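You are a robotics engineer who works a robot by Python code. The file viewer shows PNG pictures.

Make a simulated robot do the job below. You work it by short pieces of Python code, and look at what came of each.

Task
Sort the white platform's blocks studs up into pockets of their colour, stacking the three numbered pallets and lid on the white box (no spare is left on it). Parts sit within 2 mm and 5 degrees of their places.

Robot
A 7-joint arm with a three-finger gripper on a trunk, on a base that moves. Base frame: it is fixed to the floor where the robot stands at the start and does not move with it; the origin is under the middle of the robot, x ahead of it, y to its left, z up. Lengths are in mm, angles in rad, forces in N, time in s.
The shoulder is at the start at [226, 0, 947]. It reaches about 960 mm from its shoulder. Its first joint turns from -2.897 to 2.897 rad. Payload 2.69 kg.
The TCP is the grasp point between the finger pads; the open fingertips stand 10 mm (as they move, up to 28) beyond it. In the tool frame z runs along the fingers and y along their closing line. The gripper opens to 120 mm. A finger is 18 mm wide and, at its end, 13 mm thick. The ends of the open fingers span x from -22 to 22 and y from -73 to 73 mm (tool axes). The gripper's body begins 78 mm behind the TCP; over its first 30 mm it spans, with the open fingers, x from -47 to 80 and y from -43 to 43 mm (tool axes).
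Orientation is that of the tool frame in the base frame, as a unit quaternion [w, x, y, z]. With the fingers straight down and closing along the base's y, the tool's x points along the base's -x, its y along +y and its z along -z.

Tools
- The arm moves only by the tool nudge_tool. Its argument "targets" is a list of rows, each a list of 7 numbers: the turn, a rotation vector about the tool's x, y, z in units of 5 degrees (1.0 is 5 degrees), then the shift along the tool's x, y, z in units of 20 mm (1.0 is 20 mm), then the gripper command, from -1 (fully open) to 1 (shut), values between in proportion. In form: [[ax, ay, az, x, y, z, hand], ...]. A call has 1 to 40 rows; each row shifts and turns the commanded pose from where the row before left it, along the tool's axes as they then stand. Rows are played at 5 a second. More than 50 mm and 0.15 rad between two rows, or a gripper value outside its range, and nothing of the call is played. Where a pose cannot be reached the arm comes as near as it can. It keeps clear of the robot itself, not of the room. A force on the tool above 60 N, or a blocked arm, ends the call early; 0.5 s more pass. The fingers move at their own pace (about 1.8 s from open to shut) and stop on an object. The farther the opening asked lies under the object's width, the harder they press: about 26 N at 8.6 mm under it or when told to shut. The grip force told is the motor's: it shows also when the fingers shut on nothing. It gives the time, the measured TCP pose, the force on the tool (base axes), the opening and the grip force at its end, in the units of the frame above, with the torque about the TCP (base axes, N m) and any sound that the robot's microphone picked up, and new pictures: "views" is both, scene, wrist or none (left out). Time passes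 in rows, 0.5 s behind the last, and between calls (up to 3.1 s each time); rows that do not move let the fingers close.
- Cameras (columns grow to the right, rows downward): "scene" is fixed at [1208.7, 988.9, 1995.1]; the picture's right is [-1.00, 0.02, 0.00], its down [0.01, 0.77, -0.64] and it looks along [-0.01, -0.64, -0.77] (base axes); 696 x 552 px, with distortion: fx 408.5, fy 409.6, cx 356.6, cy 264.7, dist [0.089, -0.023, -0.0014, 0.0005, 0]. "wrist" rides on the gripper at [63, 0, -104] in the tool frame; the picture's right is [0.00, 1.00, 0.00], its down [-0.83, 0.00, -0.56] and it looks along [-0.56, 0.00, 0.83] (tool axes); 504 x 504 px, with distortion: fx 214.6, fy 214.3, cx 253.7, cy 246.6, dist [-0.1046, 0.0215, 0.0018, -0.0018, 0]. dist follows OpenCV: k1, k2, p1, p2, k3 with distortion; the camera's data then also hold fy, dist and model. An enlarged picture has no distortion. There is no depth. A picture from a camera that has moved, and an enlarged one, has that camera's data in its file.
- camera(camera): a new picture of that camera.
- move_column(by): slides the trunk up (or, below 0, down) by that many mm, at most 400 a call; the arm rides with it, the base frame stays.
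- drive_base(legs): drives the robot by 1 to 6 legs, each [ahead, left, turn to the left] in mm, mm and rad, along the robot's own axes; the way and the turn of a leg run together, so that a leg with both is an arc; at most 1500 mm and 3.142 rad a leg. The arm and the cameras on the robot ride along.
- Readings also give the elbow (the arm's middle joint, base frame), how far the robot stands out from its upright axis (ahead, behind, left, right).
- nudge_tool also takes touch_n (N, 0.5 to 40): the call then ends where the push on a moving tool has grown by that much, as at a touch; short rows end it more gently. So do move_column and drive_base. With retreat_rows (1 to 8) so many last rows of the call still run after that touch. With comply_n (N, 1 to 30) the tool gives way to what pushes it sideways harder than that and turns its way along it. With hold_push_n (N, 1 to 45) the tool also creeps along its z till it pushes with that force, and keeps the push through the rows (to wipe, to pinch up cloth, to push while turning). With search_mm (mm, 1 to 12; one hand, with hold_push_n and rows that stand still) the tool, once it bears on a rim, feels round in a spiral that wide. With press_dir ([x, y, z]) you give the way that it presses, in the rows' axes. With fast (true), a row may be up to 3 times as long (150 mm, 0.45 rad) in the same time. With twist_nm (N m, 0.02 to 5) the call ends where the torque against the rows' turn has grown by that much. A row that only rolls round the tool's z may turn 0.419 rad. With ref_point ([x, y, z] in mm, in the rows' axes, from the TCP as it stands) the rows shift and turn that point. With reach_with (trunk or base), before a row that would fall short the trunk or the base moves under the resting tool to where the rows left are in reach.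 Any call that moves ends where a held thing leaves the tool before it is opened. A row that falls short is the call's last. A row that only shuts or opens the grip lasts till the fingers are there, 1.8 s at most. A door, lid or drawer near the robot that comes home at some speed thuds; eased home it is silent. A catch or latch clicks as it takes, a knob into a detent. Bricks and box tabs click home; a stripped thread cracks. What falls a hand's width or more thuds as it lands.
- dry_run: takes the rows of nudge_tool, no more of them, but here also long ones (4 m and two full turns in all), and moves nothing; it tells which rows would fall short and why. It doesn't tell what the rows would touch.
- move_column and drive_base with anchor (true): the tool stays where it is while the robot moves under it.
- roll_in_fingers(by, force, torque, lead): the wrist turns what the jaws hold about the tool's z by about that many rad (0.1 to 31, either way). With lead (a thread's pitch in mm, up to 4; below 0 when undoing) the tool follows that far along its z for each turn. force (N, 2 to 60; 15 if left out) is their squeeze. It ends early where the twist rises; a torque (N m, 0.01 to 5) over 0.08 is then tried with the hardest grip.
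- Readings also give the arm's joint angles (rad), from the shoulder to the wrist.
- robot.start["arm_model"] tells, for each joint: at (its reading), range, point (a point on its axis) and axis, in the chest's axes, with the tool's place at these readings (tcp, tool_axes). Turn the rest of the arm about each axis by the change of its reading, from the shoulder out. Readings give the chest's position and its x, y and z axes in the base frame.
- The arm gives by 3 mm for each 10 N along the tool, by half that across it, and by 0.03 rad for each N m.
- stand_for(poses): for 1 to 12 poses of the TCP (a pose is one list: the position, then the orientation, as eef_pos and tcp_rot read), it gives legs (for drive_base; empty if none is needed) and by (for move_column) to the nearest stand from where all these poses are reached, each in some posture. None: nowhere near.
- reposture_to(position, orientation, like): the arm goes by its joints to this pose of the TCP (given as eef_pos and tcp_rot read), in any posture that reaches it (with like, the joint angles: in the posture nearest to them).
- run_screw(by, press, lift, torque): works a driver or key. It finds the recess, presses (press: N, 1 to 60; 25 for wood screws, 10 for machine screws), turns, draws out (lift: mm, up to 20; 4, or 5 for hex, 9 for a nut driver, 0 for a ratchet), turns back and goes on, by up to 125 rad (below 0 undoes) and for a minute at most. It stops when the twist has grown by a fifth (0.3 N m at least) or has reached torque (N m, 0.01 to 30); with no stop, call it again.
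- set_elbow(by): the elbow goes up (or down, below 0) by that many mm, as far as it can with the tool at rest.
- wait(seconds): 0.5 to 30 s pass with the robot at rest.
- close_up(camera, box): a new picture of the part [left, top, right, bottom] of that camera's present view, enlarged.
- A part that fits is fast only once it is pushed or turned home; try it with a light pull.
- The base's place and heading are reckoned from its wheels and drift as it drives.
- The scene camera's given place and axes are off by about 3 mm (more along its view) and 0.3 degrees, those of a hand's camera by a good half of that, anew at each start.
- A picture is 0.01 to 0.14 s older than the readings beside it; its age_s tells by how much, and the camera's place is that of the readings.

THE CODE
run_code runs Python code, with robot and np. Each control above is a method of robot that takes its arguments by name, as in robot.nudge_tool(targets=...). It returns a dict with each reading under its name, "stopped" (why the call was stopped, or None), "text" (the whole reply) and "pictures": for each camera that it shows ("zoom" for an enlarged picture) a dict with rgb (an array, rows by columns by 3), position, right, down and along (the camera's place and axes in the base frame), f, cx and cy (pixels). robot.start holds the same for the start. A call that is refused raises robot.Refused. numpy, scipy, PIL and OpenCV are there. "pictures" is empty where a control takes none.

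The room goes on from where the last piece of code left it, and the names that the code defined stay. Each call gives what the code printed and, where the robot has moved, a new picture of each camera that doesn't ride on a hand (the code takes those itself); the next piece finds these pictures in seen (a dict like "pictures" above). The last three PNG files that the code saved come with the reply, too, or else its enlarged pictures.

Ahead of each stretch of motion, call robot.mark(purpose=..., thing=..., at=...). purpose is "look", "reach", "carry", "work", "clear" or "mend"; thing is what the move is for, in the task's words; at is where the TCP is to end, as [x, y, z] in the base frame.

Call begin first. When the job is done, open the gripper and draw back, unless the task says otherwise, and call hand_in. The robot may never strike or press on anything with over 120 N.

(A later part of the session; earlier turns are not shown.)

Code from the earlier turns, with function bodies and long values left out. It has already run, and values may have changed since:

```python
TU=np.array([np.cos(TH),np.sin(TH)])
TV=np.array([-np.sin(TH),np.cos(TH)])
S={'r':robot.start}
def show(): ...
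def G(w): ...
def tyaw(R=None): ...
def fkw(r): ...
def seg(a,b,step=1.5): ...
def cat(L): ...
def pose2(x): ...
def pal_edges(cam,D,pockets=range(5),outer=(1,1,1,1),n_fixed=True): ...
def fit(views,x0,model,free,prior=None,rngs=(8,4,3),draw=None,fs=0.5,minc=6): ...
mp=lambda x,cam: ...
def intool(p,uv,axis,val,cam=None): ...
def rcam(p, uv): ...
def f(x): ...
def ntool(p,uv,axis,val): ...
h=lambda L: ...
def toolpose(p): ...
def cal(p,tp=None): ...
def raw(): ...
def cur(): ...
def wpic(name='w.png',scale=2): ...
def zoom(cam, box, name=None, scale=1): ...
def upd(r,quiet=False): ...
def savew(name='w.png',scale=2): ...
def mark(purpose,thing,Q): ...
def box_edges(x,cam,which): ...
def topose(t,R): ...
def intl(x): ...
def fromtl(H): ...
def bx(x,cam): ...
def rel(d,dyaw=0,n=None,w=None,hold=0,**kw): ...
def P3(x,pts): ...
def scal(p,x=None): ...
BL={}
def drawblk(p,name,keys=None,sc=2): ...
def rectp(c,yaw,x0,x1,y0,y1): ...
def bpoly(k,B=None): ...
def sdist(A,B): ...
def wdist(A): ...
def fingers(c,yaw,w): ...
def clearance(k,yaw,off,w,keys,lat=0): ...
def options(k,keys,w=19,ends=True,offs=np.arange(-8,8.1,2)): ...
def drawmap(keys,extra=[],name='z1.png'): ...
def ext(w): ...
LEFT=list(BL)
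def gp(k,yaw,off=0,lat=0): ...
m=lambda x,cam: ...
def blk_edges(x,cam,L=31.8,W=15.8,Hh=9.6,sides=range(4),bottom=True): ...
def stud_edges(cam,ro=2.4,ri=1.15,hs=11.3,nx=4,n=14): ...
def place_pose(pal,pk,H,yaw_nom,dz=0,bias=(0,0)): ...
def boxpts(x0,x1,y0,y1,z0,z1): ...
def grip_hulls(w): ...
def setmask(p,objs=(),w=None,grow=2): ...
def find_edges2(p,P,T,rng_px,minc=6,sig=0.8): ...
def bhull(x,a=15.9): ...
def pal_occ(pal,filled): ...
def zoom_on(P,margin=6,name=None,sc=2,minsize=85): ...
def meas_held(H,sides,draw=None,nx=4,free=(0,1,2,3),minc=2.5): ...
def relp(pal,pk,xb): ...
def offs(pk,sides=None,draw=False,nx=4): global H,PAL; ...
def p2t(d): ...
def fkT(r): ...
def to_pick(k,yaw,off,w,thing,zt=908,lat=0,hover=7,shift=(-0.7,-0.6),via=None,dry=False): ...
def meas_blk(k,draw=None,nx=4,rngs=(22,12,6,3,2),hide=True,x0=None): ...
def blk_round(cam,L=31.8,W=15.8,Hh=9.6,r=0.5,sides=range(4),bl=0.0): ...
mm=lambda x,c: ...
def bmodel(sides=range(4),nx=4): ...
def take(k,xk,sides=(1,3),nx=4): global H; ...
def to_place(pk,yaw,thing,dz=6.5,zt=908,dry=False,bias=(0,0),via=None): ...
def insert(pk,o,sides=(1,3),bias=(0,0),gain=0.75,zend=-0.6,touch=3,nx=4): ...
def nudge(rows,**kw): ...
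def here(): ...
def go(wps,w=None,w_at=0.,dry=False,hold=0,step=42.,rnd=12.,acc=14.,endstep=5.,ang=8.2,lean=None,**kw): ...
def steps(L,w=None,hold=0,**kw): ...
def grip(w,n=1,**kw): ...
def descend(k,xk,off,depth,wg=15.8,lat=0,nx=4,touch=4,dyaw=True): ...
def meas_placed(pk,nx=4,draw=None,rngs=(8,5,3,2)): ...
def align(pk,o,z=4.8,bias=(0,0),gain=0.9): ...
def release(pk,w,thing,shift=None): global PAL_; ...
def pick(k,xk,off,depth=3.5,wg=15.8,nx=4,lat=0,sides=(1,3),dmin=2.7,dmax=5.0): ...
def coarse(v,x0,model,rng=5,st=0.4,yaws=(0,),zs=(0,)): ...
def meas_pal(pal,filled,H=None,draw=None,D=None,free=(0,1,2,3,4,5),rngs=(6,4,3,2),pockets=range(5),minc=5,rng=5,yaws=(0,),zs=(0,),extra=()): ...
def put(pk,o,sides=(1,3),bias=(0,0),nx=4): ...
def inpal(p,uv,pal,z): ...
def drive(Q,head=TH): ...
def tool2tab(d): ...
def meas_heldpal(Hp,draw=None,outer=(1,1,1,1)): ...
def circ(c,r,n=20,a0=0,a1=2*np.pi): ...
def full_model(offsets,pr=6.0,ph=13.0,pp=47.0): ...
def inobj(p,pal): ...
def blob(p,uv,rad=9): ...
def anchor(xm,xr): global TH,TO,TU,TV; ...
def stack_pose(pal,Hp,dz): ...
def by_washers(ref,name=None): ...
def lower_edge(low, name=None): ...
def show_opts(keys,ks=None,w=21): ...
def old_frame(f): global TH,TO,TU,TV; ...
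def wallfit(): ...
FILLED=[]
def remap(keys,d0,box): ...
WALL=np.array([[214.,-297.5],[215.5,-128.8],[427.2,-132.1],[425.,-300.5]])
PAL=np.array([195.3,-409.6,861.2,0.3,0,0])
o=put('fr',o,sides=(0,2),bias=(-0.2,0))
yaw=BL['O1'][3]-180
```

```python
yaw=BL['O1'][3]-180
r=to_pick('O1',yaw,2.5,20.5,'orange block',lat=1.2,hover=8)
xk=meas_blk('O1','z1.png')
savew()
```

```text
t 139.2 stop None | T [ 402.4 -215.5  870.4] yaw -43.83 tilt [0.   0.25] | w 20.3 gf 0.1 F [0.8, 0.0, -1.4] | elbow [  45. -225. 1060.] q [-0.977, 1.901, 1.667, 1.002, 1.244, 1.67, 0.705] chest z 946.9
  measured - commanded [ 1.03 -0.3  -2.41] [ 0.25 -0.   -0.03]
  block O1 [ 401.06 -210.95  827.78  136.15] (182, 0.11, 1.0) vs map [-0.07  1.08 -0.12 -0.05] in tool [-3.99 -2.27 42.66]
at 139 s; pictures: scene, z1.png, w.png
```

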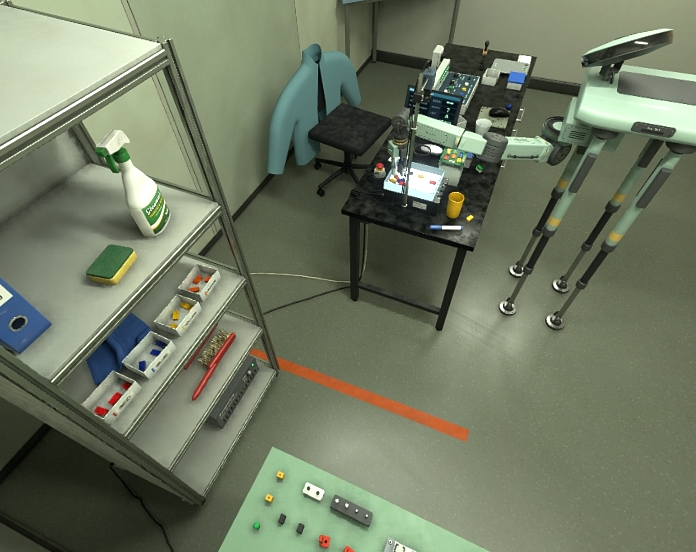

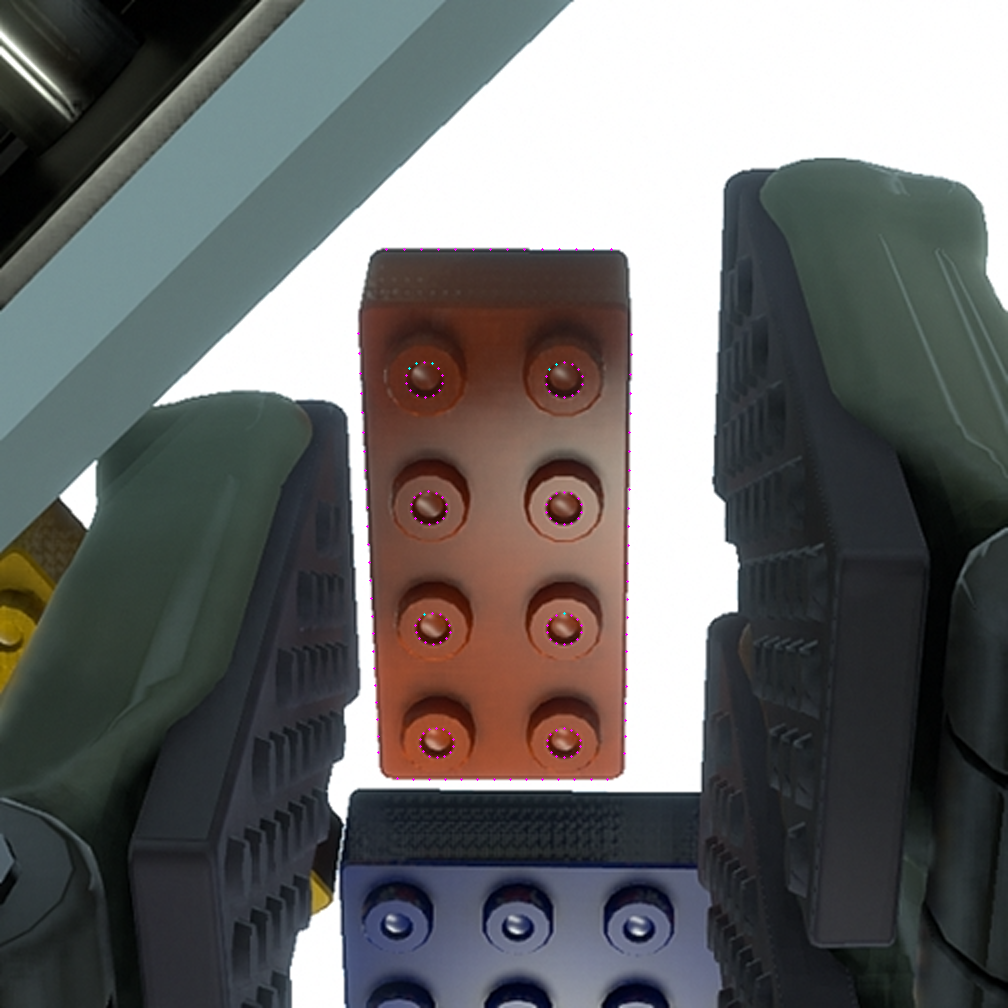

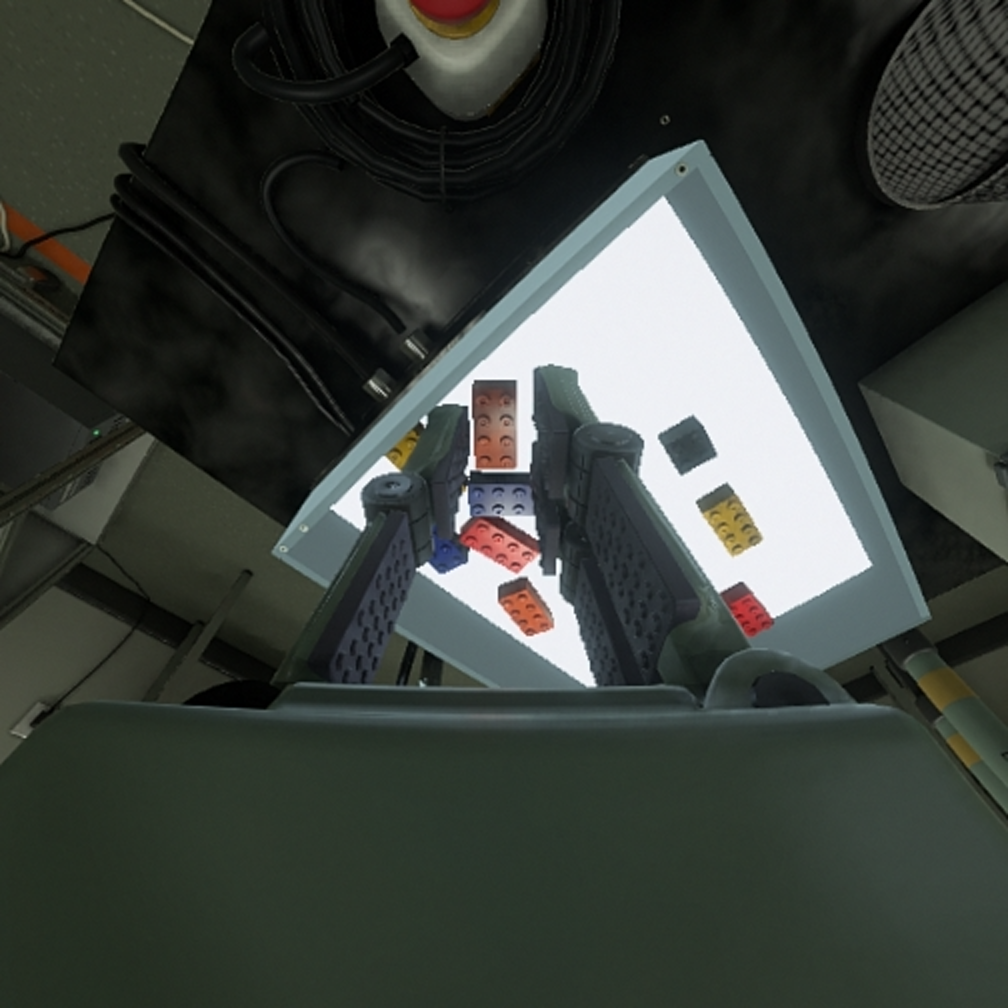

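```python
xk,ok=pick('O1',xk,2.7,depth=3.5,lat=1.1)
print(ok)
```

```text
t 140.2 stop None | T [ 401.4 -214.3  860.9] yaw -43.82 tilt [0.03 0.23] | w 20.3 gf 0.0 F [0.2, 0.0, 0.1] | elbow [  44. -223. 1056.] q [-0.986, 1.888, 1.672, 1.016, 1.251, 1.655, 0.702] chest z 946.9
  measured - commanded [-0.22 -0.78 -1.75] [ 0.15 -0.03 -0.02]
  block O1 [ 400.78 -211.86  827.45  136.19] (181, 0.08, 1.0) vs map [-0.34  0.17 -0.46 -0.01] in tool [-2.   -1.31 33.42]
  asked [-0.14  1.78 -9.5 ] error in tool [ 0.7  -0.21  0.27] depth 3.23
t 141.3 stop None | T [ 401.4 -214.4  861.1] yaw -43.82 tilt [0.03 0.22] | w 16.5 gf 15.0 F [0.2, 0.4, 0.3] | elbow [  44. -223. 1056.] q [-0.986, 1.888, 1.672, 1.016, 1.251, 1.655, 0.702] chest z 946.9
  measured - commanded [-0.06 -0.63 -0.98] [ 0.1  -0.02 -0.01]
  held [-2.35 -0.14 33.87] yaw in tool -179.68 (132, 0.08, 0.99) free tilt [-0.07 -0.09] depth 2.85
True
at 141 s; pictures: scene, z1.png
```

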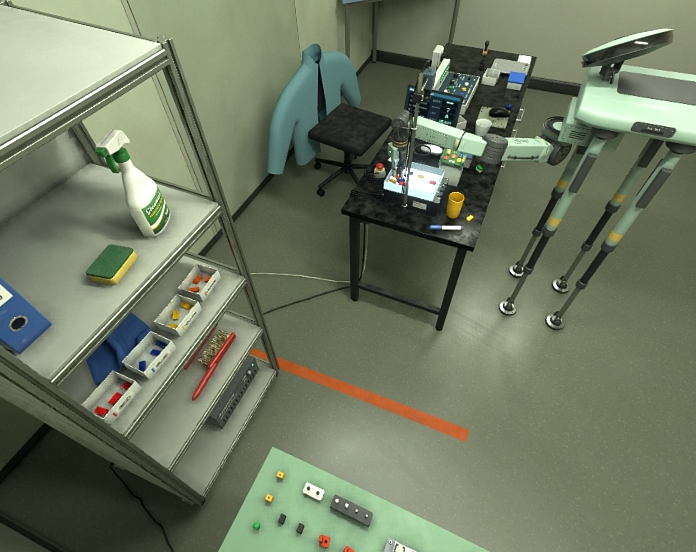

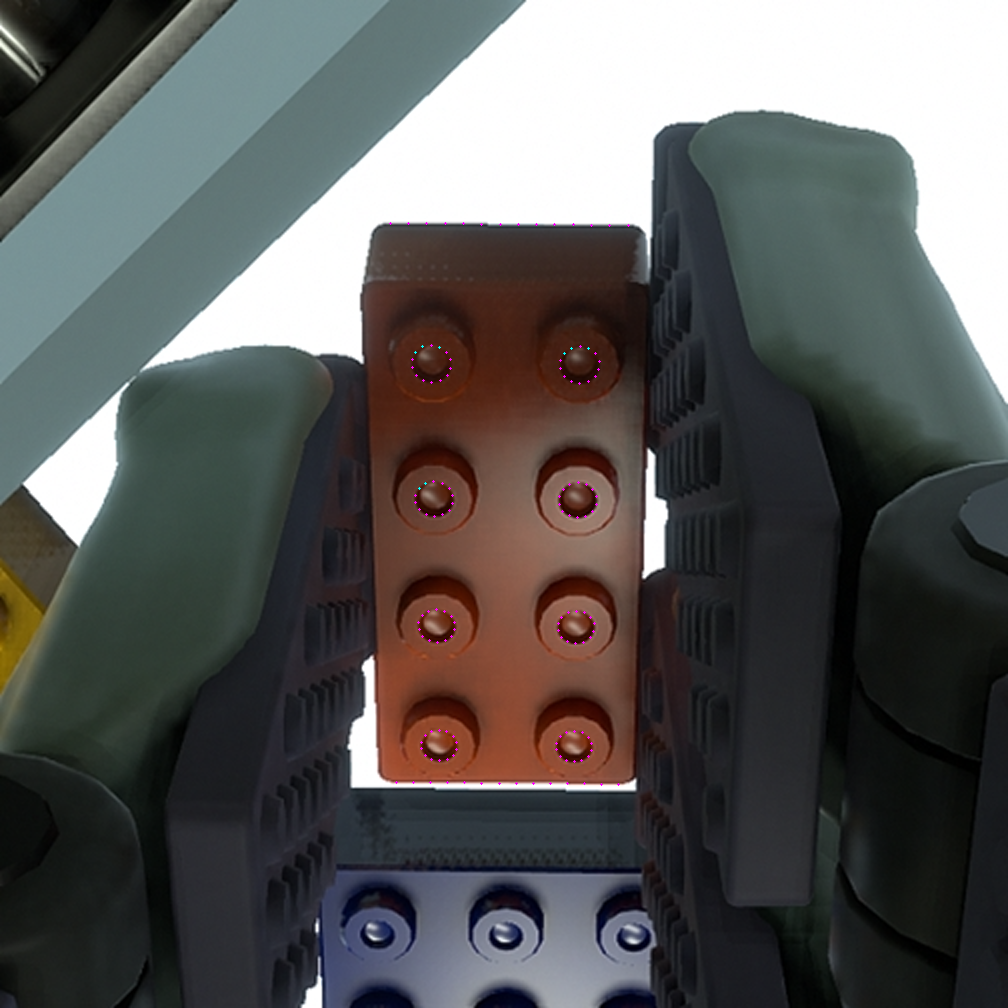

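```python
PAL[:]=[195.8,-408.3,861.2,0.35,0,0]
r=to_place('c',-90,'orange block',dz=9)
o=offs('c',(1,3),True)
```

```text
t 144.4 stop None | T [ 195.1 -411.8  903.2] yaw -89.49 tilt [-0.01 -0.13] | w 16.5 gf 15.3 F [-1.0, -0.6, -0.1] | elbow [ -75. -172. 1093.] q [-1.361, 1.965, 1.253, 2.049, 1.073, 1.649, 0.756] chest z 945.4
  measured - commanded [-0.56 -1.14 -0.83] [-0.13  0.01 -0.16]
  held [-2.2  -0.1  33.49] moved [ 0.15  0.03 -0.38] (134, 0.09, 1.0)
  pallet [ 195.25 -410.    860.61    0.31    0.03   -0.31] (72, 0.03, 1.0)  OFFSET [ 0.04  0.36  9.13 -0.09]
at 144 s; pictures: scene, z1.png, z2.png
```

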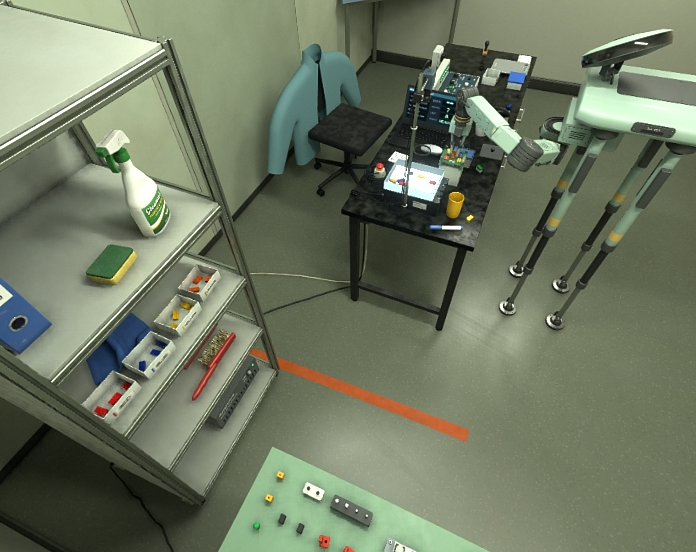

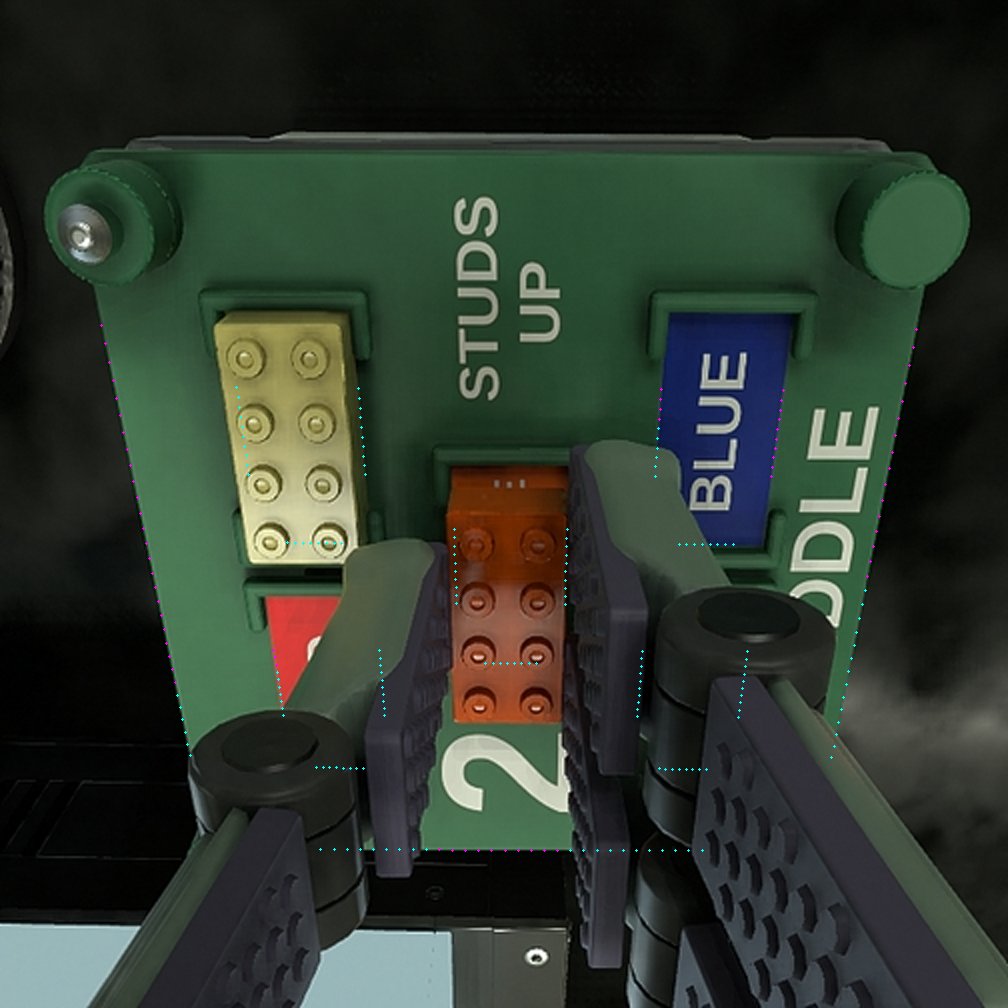

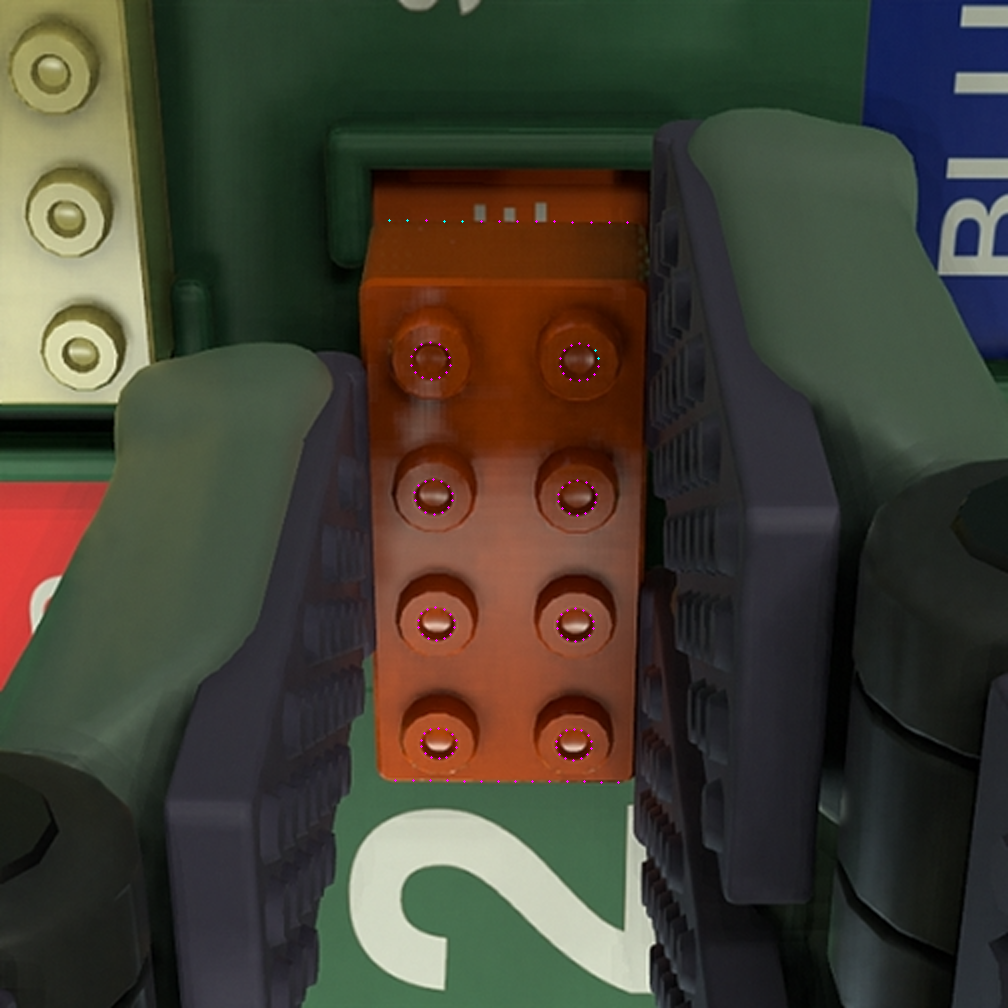

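```python
print(meas_placed('fr'))
```

```text
(array([-0.28, -0.11,  0.  ,  0.17]), (99, 0.11, 1.0))
at 144 s; pictures: 410_zoom.png
```

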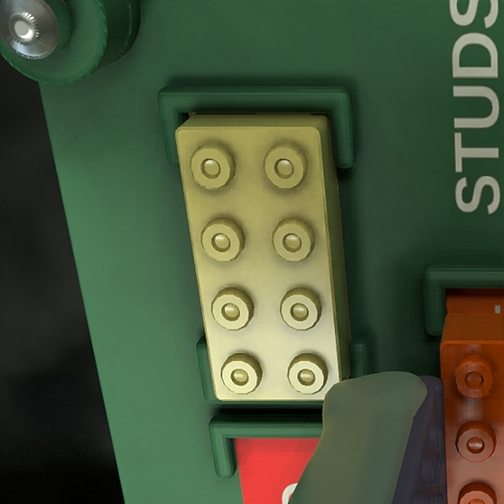

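```python
o=put('c',o,sides=(1,3),bias=(-0.1,0))
print(o,S['r']['stopped'])
```

```text
t 146.1 stop None | T [ 195.  -411.9  896.1] yaw -89.53 tilt [ 0.01 -0.16] | w 16.5 gf 15.3 F [-0.2, -1.1, -0.4] | elbow [ -73. -171. 1091.] q [-1.361, 1.957, 1.265, 2.061, 1.087, 1.637, 0.75] chest z 945.3
  measured - commanded [-0.5  -0.75  1.23] [-0.12 -0.01 -0.16]
  held [-2.22 -0.11 33.52] moved [-0.02 -0.    0.04] (124, 0.09, 1.0)
  pallet [ 195.2  -410.    861.26    0.2    -0.02   -0.34] (67, 0.03, 1.0)  OFFSET [-0.11  0.23  1.33 -0.04]
  asked [-0.06 -0.16] -8.925431990418913 got [-0.15 -0.12 -7.8   0.05]
[-0.11  0.23  1.33 -0.04] None
at 146 s; pictures: scene, z1.png, z2.png
```

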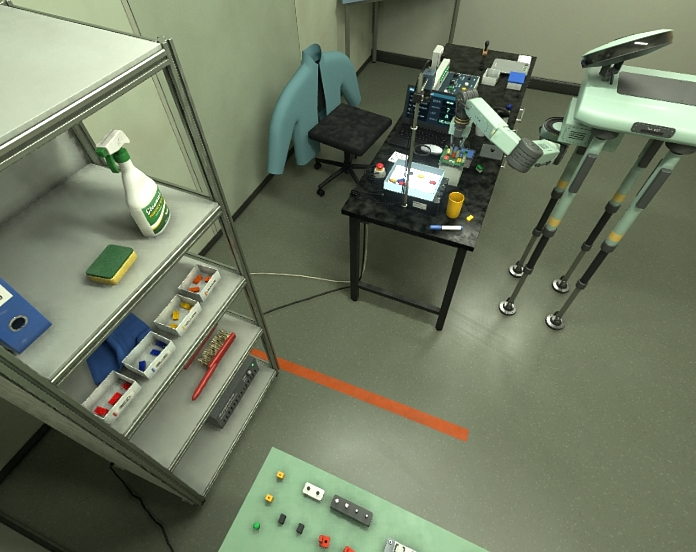

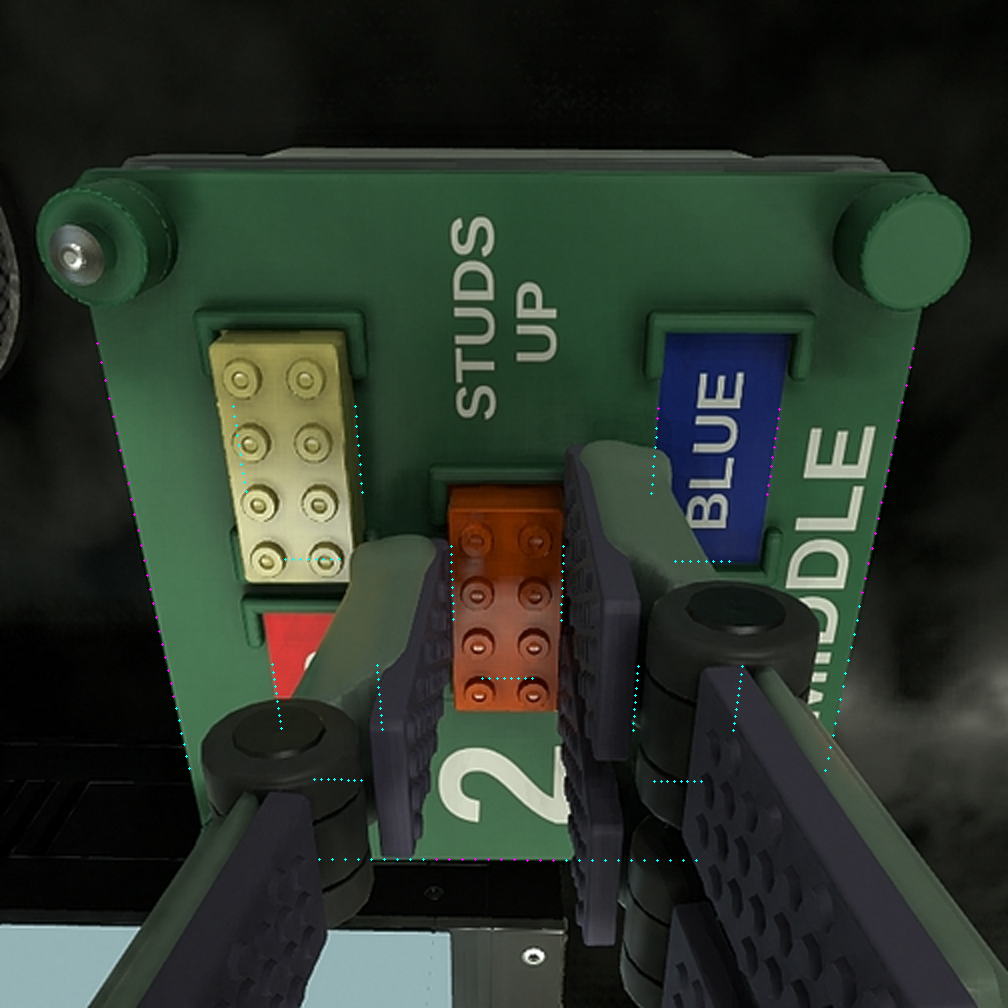

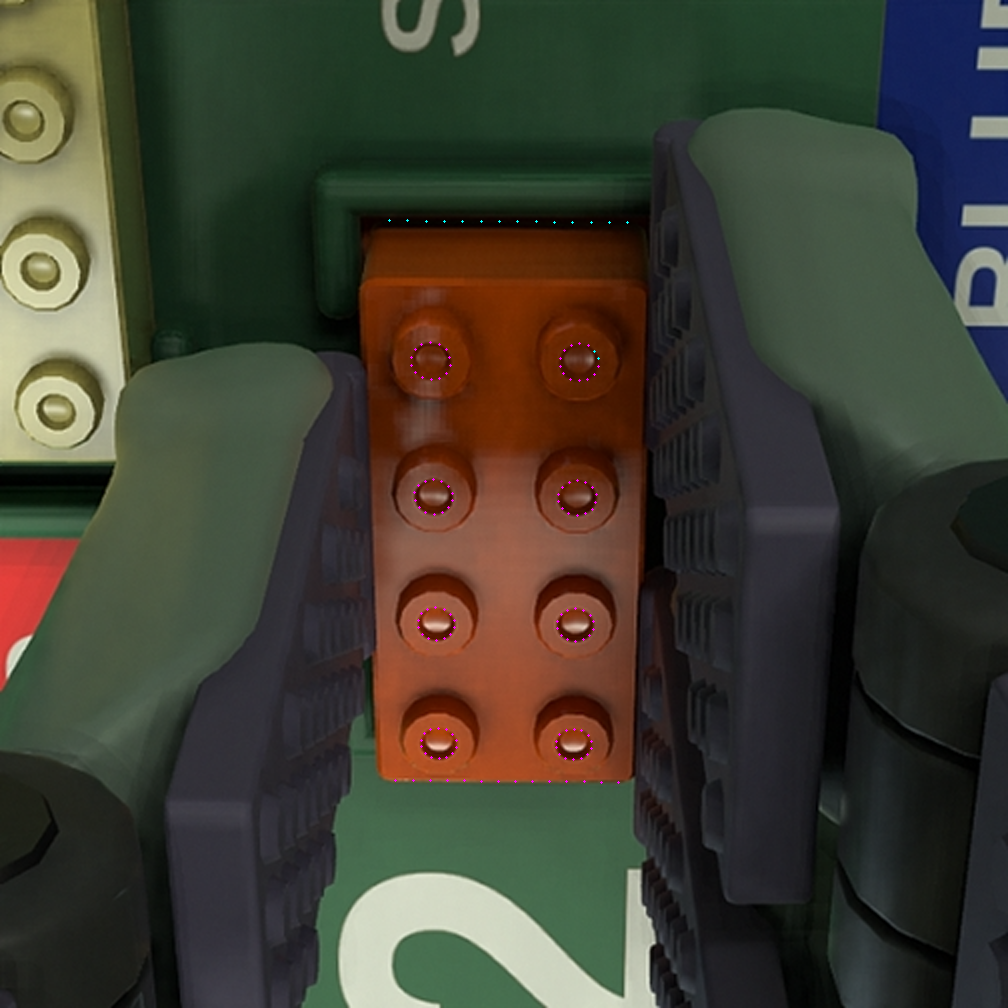

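```python
def release(pk,w,thing,shift=None,dz=0,nx=4):
    if dz: steps([[0,0,dz,0]],hold=0)
    mark('clear',thing,list(here()[:2])+[PAL[2]+57])
    if shift is None: r=grip(w)
    else: r=steps([[shift[0],shift[1],0,0,w]],hold=1)
    FILLED.append(pk)
    x,q,v=meas_pal(PAL,FILLED,None,'z2.png');PAL[:]=x[:6]
    for k in FILLED: print('  ',k,*meas_placed(k))
release('c',19.2,'orange block',dz=-1.0)
```

```text
t 146.5 stop None | T [ 194.8 -411.8  895.7] yaw -89.52 tilt [ 0.03 -0.17] | w 16.5 gf 15.5 F [-0.1, -0.4, 1.2] | elbow [ -75. -171. 1091.] q [-1.363, 1.955, 1.267, 2.063, 1.089, 1.637, 0.75] chest z 945.4
  measured - commanded [-0.49 -0.43  1.46] [-0.1  -0.03 -0.1 ]
t 147.5 stop None | T [ 193.8 -411.3  894.7] yaw -89.50 tilt [ 0.07 -0.09] | w 19.2 gf 0.1 F [-0.8, 0.3, -0.3] | elbow [ -75. -171. 1091.] q [-1.363, 1.955, 1.267, 2.063, 1.089, 1.635, 0.75] chest z 945.3
  measured - commanded [-1.4   0.21 -0.03] [ 0.01 -0.06 -0.05]
   fr [-0.16 -0.1   0.    0.27] (104, 0.1, 1.0)
   c [-0.11 -0.11  0.    0.02] (58, 0.37, 0.93)
at 148 s; pictures: scene, z2.png
```

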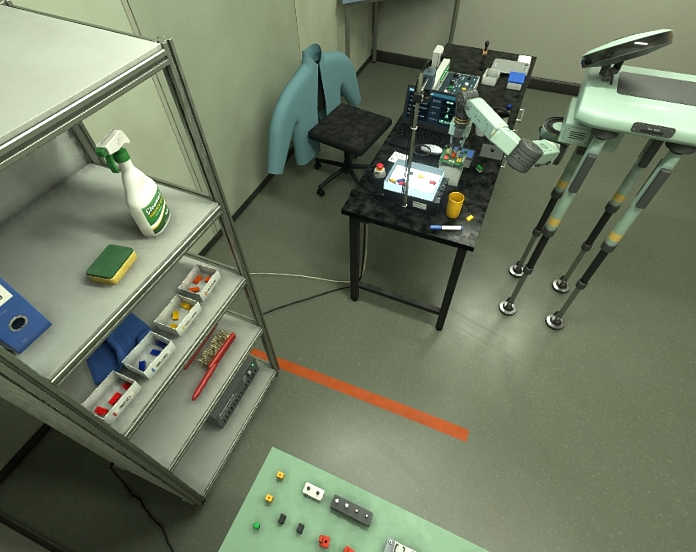

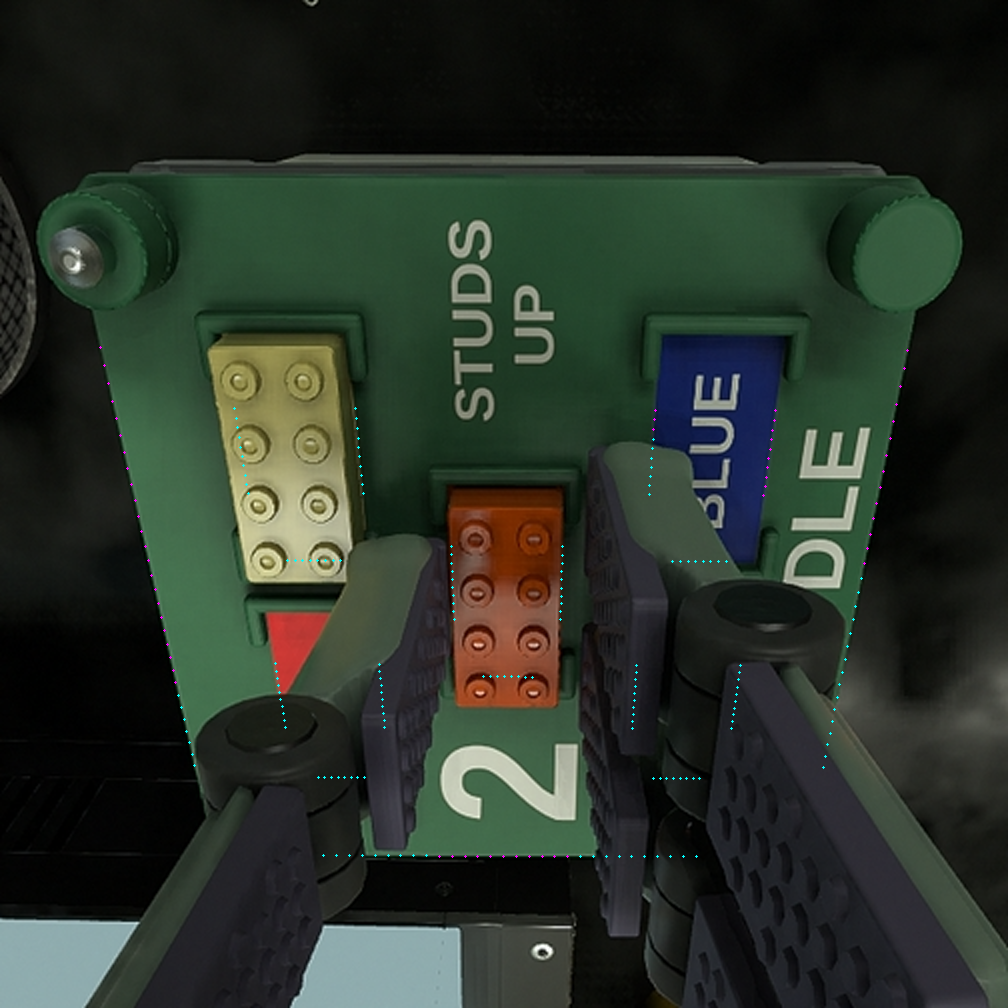

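```python
for k in ['B2','B3','R2','Y2']:
  for yaw in (BL[k][3],BL[k][3]-180):
    print(k,round(yaw),[(off,round(float(max(clearance(k,yaw,off,20.,LEFT,lat)[0] for lat in(-1,0,1))),1),clearance(k,yaw,off,20.,LEFT,0)[1]) for off in (-17,-14,-12,-10,-8,-5,-2,0,2,5,8,10,12)])
yaw=BL['B2'][3]
drawmap(LEFT,[fingers(gp('B2',yaw,-17,0.8),yaw,20.5),fingers(gp('B2',yaw,-10,0.8),yaw,20.5)])
```

```text
B2 46 [(-17, 2.2, 'R2'), (-14, 0.3, 'R2'), (-12, -0.9, 'R2'), (-10, -2.2, 'R2'), (-8, -3.4, 'R2'), (-5, -5.3, 'R2'), (-2, -7.1, 'R2'), (0, -8.4, 'R2'), (2, -9.6, 'R2'), (5, -11.5, 'R2'), (8, -12.6, 'R2'), (10, -12.6, 'R2'), (12, -12.6, 'R2')]
B2 -134 [(-17, -12.4, 'B3'), (-14, -9.9, 'B3'), (-12, -8.2, 'B3'), (-10, -6.5, 'R2'), (-8, -7.4, 'R2'), (-5, -9.8, 'R2'), (-2, -12.2, 'R2'), (0, -12.6, 'R2'), (2, -12.6, 'R2'), (5, -12.6, 'R2'), (8, -11.5, 'R2'), (10, -10.2, 'R2'), (12, -9.0, 'R2')]
B3 -12 [(-17, -11.4, 'R2'), (-14, -10.0, 'R2'), (-12, -8.1, 'R2'), (-10, -7.1, 'R2'), (-8, -7.8, 'R2'), (-5, -8.8, 'R2'), (-2, -9.8, 'R2'), (0, -10.5, 'R2'), (2, -11.2, 'R2'), (5, -11.4, 'R2'), (8, -11.4, 'R2'), (10, -11.4, 'R2'), (12, -10.2, 'Y2')]
B3 -192 [(-17, -9.8, 'Y2'), (-14, -8.5, 'Y2'), (-12, -6.5, 'Y2'), (-10, -4.5, 'Y2'), (-8, -2.5, 'Y2'), (-5, -4.4, 'R2'), (-2, -7.2, 'R2'), (0, -9.1, 'R2'), (2, -11.0, 'R2'), (5, -11.4, 'R2'), (8, -11.4, 'R2'), (10, -11.4, 'R2'), (12, -10.8, 'R2')]
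R2 8 [(-17, -4.7, 'O3'), (-14, -4.7, 'B2'), (-12, -6.0, 'B2'), (-10, -7.2, 'B2'), (-8, -8.4, 'B2'), (-5, -10.3, 'B2'), (-2, -12.2, 'B2'), (0, -13.4, 'B2'), (2, -14.6, 'B2'), (5, -15.7, 'B2'), (8, -15.7, 'B2'), (10, -14.6, 'B2'), (12, -13.6, 'B2')]
R2 -172 [(-17, -15.7, 'B2'), (-14, -14.9, 'B3'), (-12, -15.6, 'B3'), (-10, -16.0, 'B3'), (-8, -15.3, 'B3'), (-5, -14.3, 'B3'), (-2, -13.3, 'B3'), (0, -12.6, 'B3'), (2, -11.9, 'B3'), (5, -10.9, 'B3'), (8, -8.8, 'B3'), (10, -9.7, 'O3'), (12, -9.7, 'O3')]
Y2 -9 [(-17, -15.5, 'B2'), (-14, -18.0, 'B2'), (-12, -17.3, 'B2'), (-10, -15.6, 'B2'), (-8, -14.0, 'B2'), (-5, -11.5, 'B2'), (-2, -9.1, 'B2'), (0, -7.4, 'B2'), (2, -5.8, 'B2'), (5, -6.0, 'wall'), (8, -9.0, 'wall'), (10, -11.0, 'wall'), (12, -13.0, 'wall')]
Y2 -189 [(-17, -22.6, 'wall'), (-14, -19.6, 'wall'), (-12, -17.6, 'wall'), (-10, -15.6, 'wall'), (-8, -13.7, 'wall'), (-5, -10.7, 'wall'), (-2, -7.7, 'wall'), (0, -8.3, 'B3'), (2, -9.3, 'B3'), (5, -9.3, 'B3'), (8, -9.3, 'B3'), (10, -9.3, 'B3'), (12, -9.2, 'B3')]
at 148 s; pictures: z1.png
```

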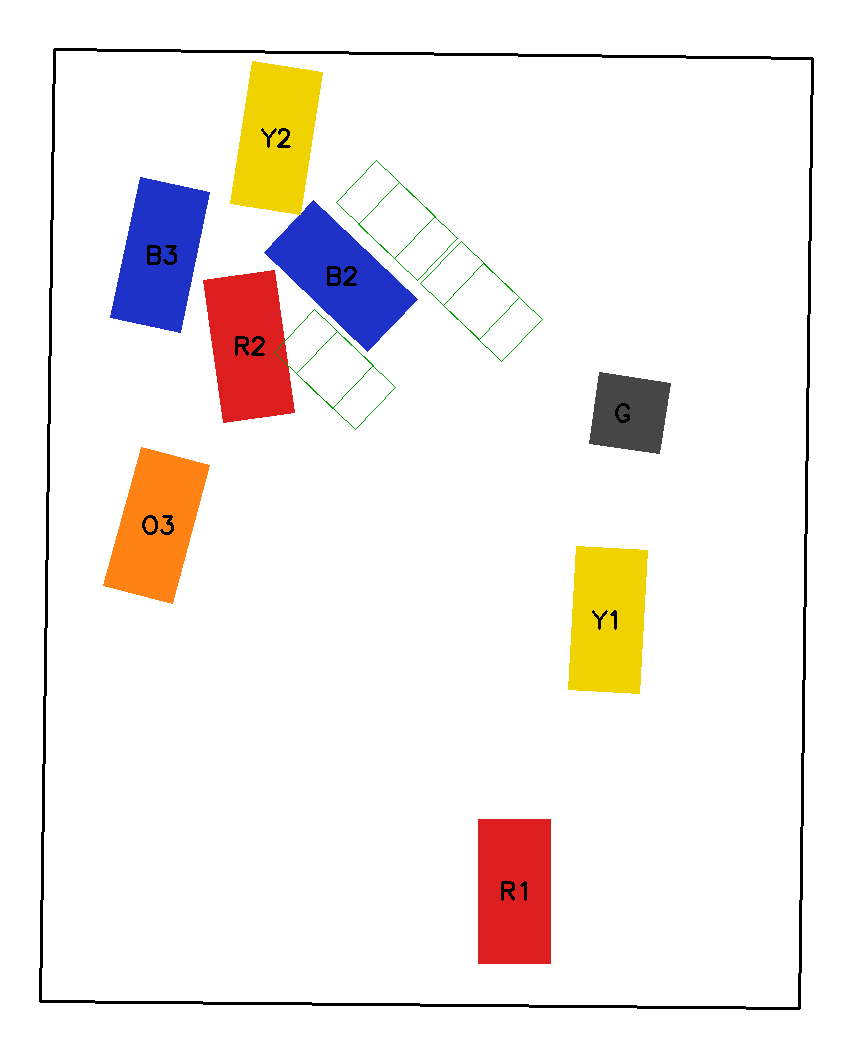

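```python
yaw=BL['B2'][3]
r=to_pick('B2',yaw,-16,20.5,'blue block',lat=0.8,hover=8)
xk=meas_blk('B2','z1.png')
xr=meas_blk('R2','z2.png')
savew()
```

```text
t 152.3 stop None | T [ 366.6 -208.2  872.4] yaw 46.49 tilt [-0.13 -0.16] | w 20.4 gf 0.1 F [0.0, 0.0, 0.7] | elbow [   8. -202. 1070.] q [-1.108, 1.927, 1.639, 1.173, 1.213, 1.648, -0.913] chest z 945.1
  measured - commanded [ 1.04  0.11 -0.43] [-0.16  0.13  0.28]
  block B2 [ 376.05 -194.83  828.07   45.48] (174, 0.14, 1.0) vs map [-0.71  0.79  0.16 -0.74] in tool [16.35 -2.44 44.28]
  block R2 [ 361.15 -175.28  828.15    7.97] (181, 0.07, 1.0) vs map [ 0.02 -0.08  0.24 -0.02] in tool [ 20.27 -26.71  44.14]
at 152 s; pictures: scene, z1.png, z2.png, w.png
```

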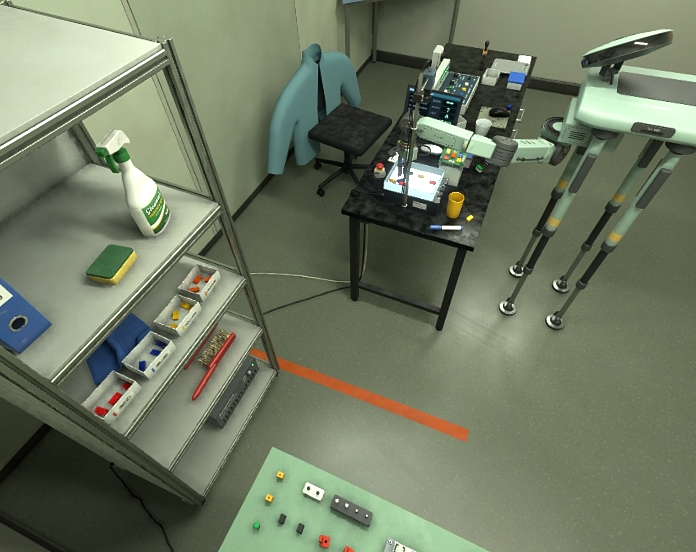

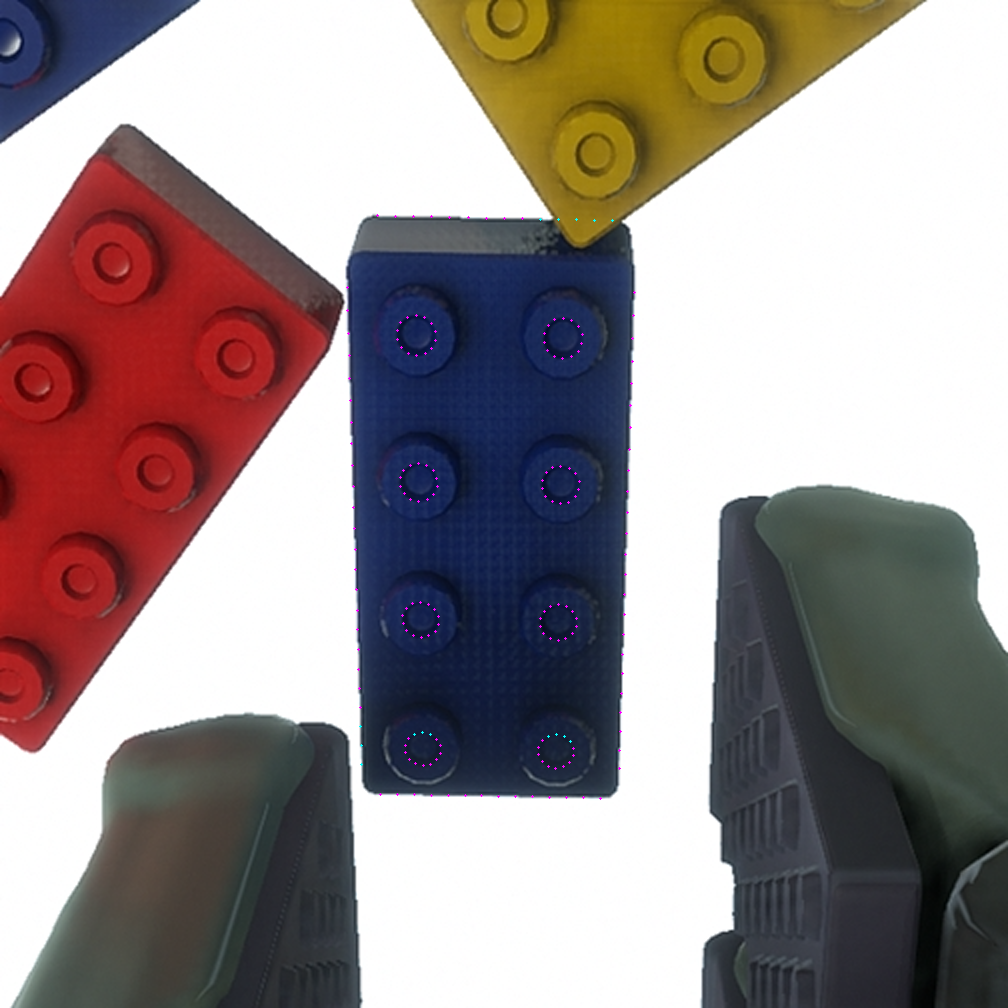

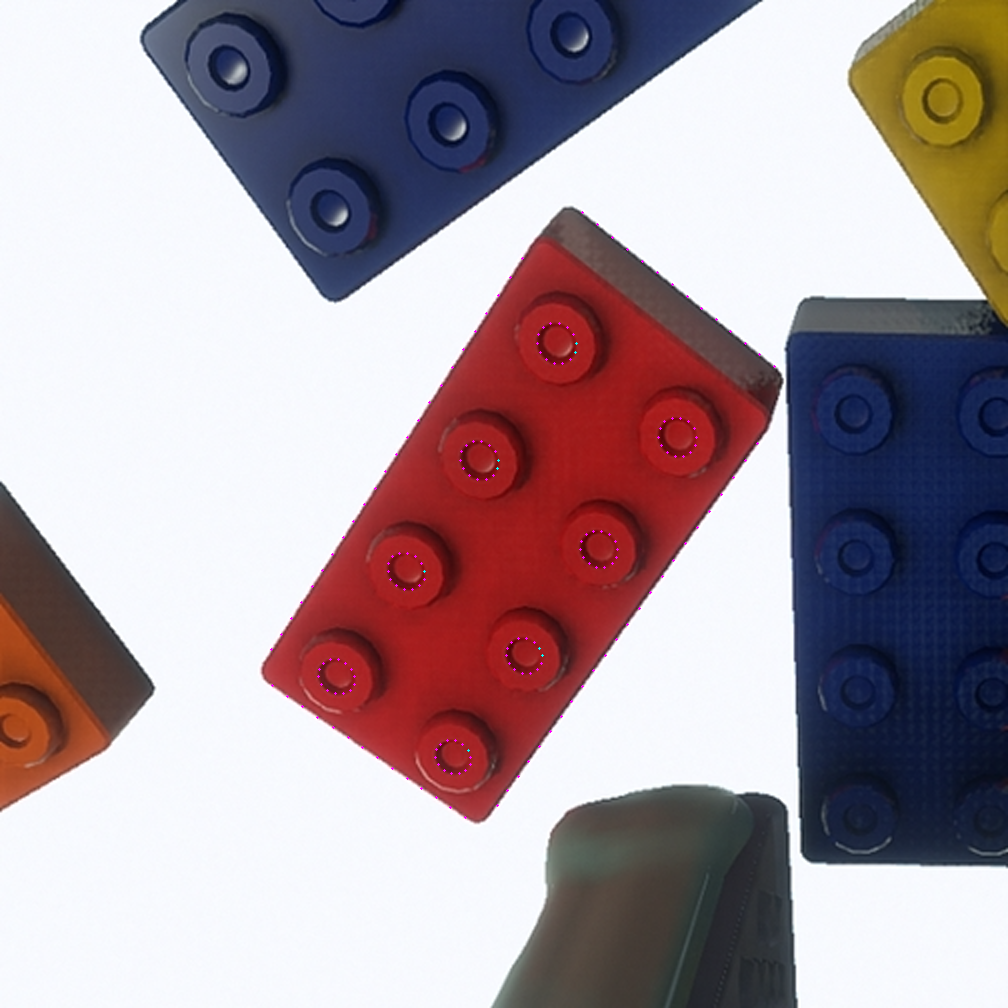

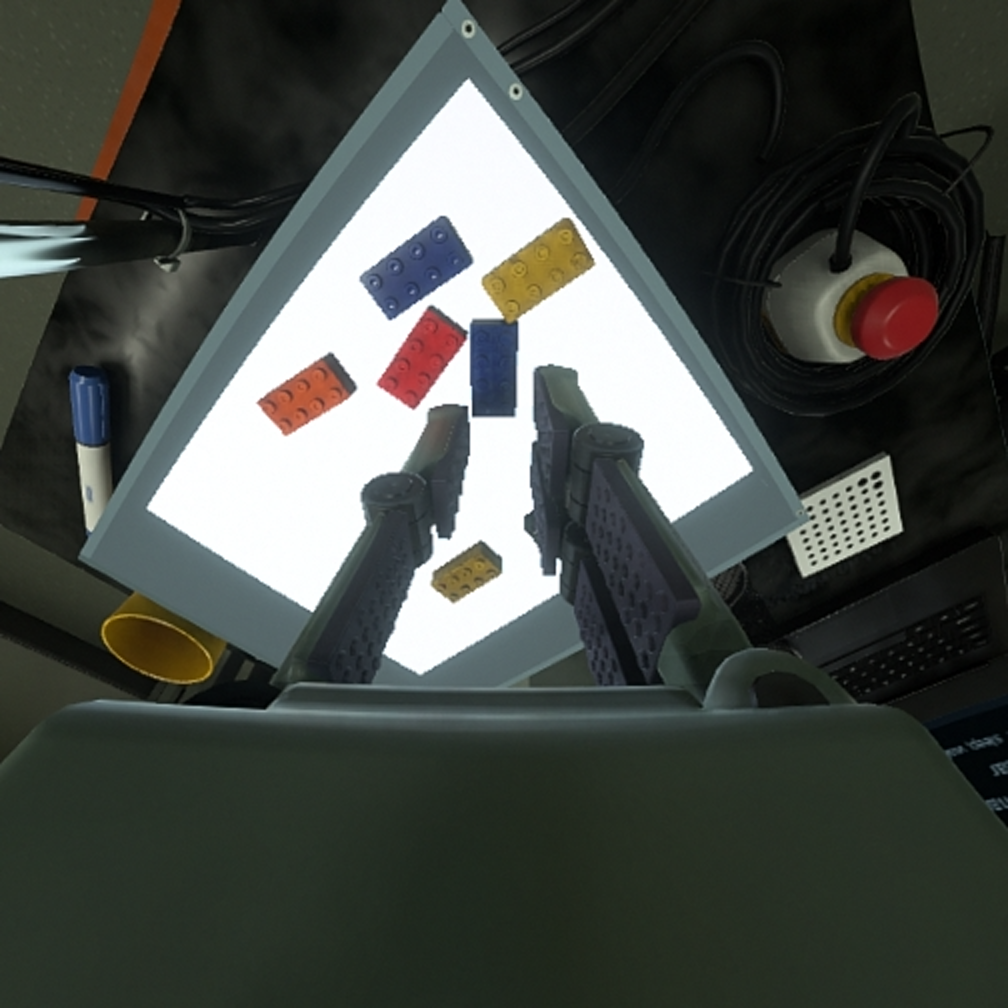

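```python
BL['B2'][:2]=xk[:2];BL['B2'][3]=xk[3];yaw=xk[3]
print([(off,clearance('B2',yaw,off,20.4,LEFT,0.8)) for off in (-17,-16,-14,-10)])
def tdelta(xk,off,lat,depth,wg=15.8):
    t,Rr=intl(xk);p,R=cur()
    d=R@(t-np.array([-off,-lat,ext(wg)+9.6-depth]));return np.r_[d[:2]@TU,d[:2]@TV,d[2]]
d1=tdelta(xk,-16.5,0.7,3.6);d2=tdelta(xk,-10.3,0.7,3.6)-d1;dy=xk[3]-tyaw()
print(d1,d2,dy)
L=[[d1[0],d1[1],-2,dy]]+[[0,0,(d1[2]+2)/2,0]]*2+[[d2[0]/2,d2[1]/2,0,0]]*2
r=steps(L,touch_n=5)
xk=meas_blk('B2','z1.png',x0=xk);xr=meas_blk('R2','z2.png',x0=xr)
t2=intl(xk)[0];print(t2,'depth',ext(15.8)+9.6-t2[2])
```

```text
[(-17, (np.float64(0.7003647340775924), 'R2')), (-16, (np.float64(0.0917531462163134), 'R2')), (-14, (np.float64(-1.1254700295062319), 'R2')), (-10, (np.float64(-3.5599163809513428), 'R2'))]
[ -1.38   1.05 -11.23] [ 4.27  4.5  -0.02] -1.014035968997149
t 153.7 stop None | T [ 369.3 -202.1  861.7] yaw 45.50 tilt [-0.24 -0.19] | w 20.4 gf 0.1 F [-0.3, 0.7, 0.1] | elbow [   7. -200. 1061.] q [-1.105, 1.909, 1.649, 1.159, 1.225, 1.637, -0.883] chest z 945.1
  measured - commanded [0.52 0.64 0.24] [-0.14  0.2   0.22]
  block B2 [ 376.1  -194.6   828.48   45.5 ] (173, 0.14, 1.0) vs map [0.05 0.22 0.57 0.02] in tool [10.29 -0.44 33.18]
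  block R2 [ 362.91 -171.79  828.66    6.  ] (169, 0.09, 1.0) vs map [ 1.77  3.41  0.75 -1.99] in tool [ 17.32 -25.84  32.93]
[10.29 -0.44 33.18] depth 3.465054316609752
at 154 s; pictures: scene, z1.png, z2.png
```

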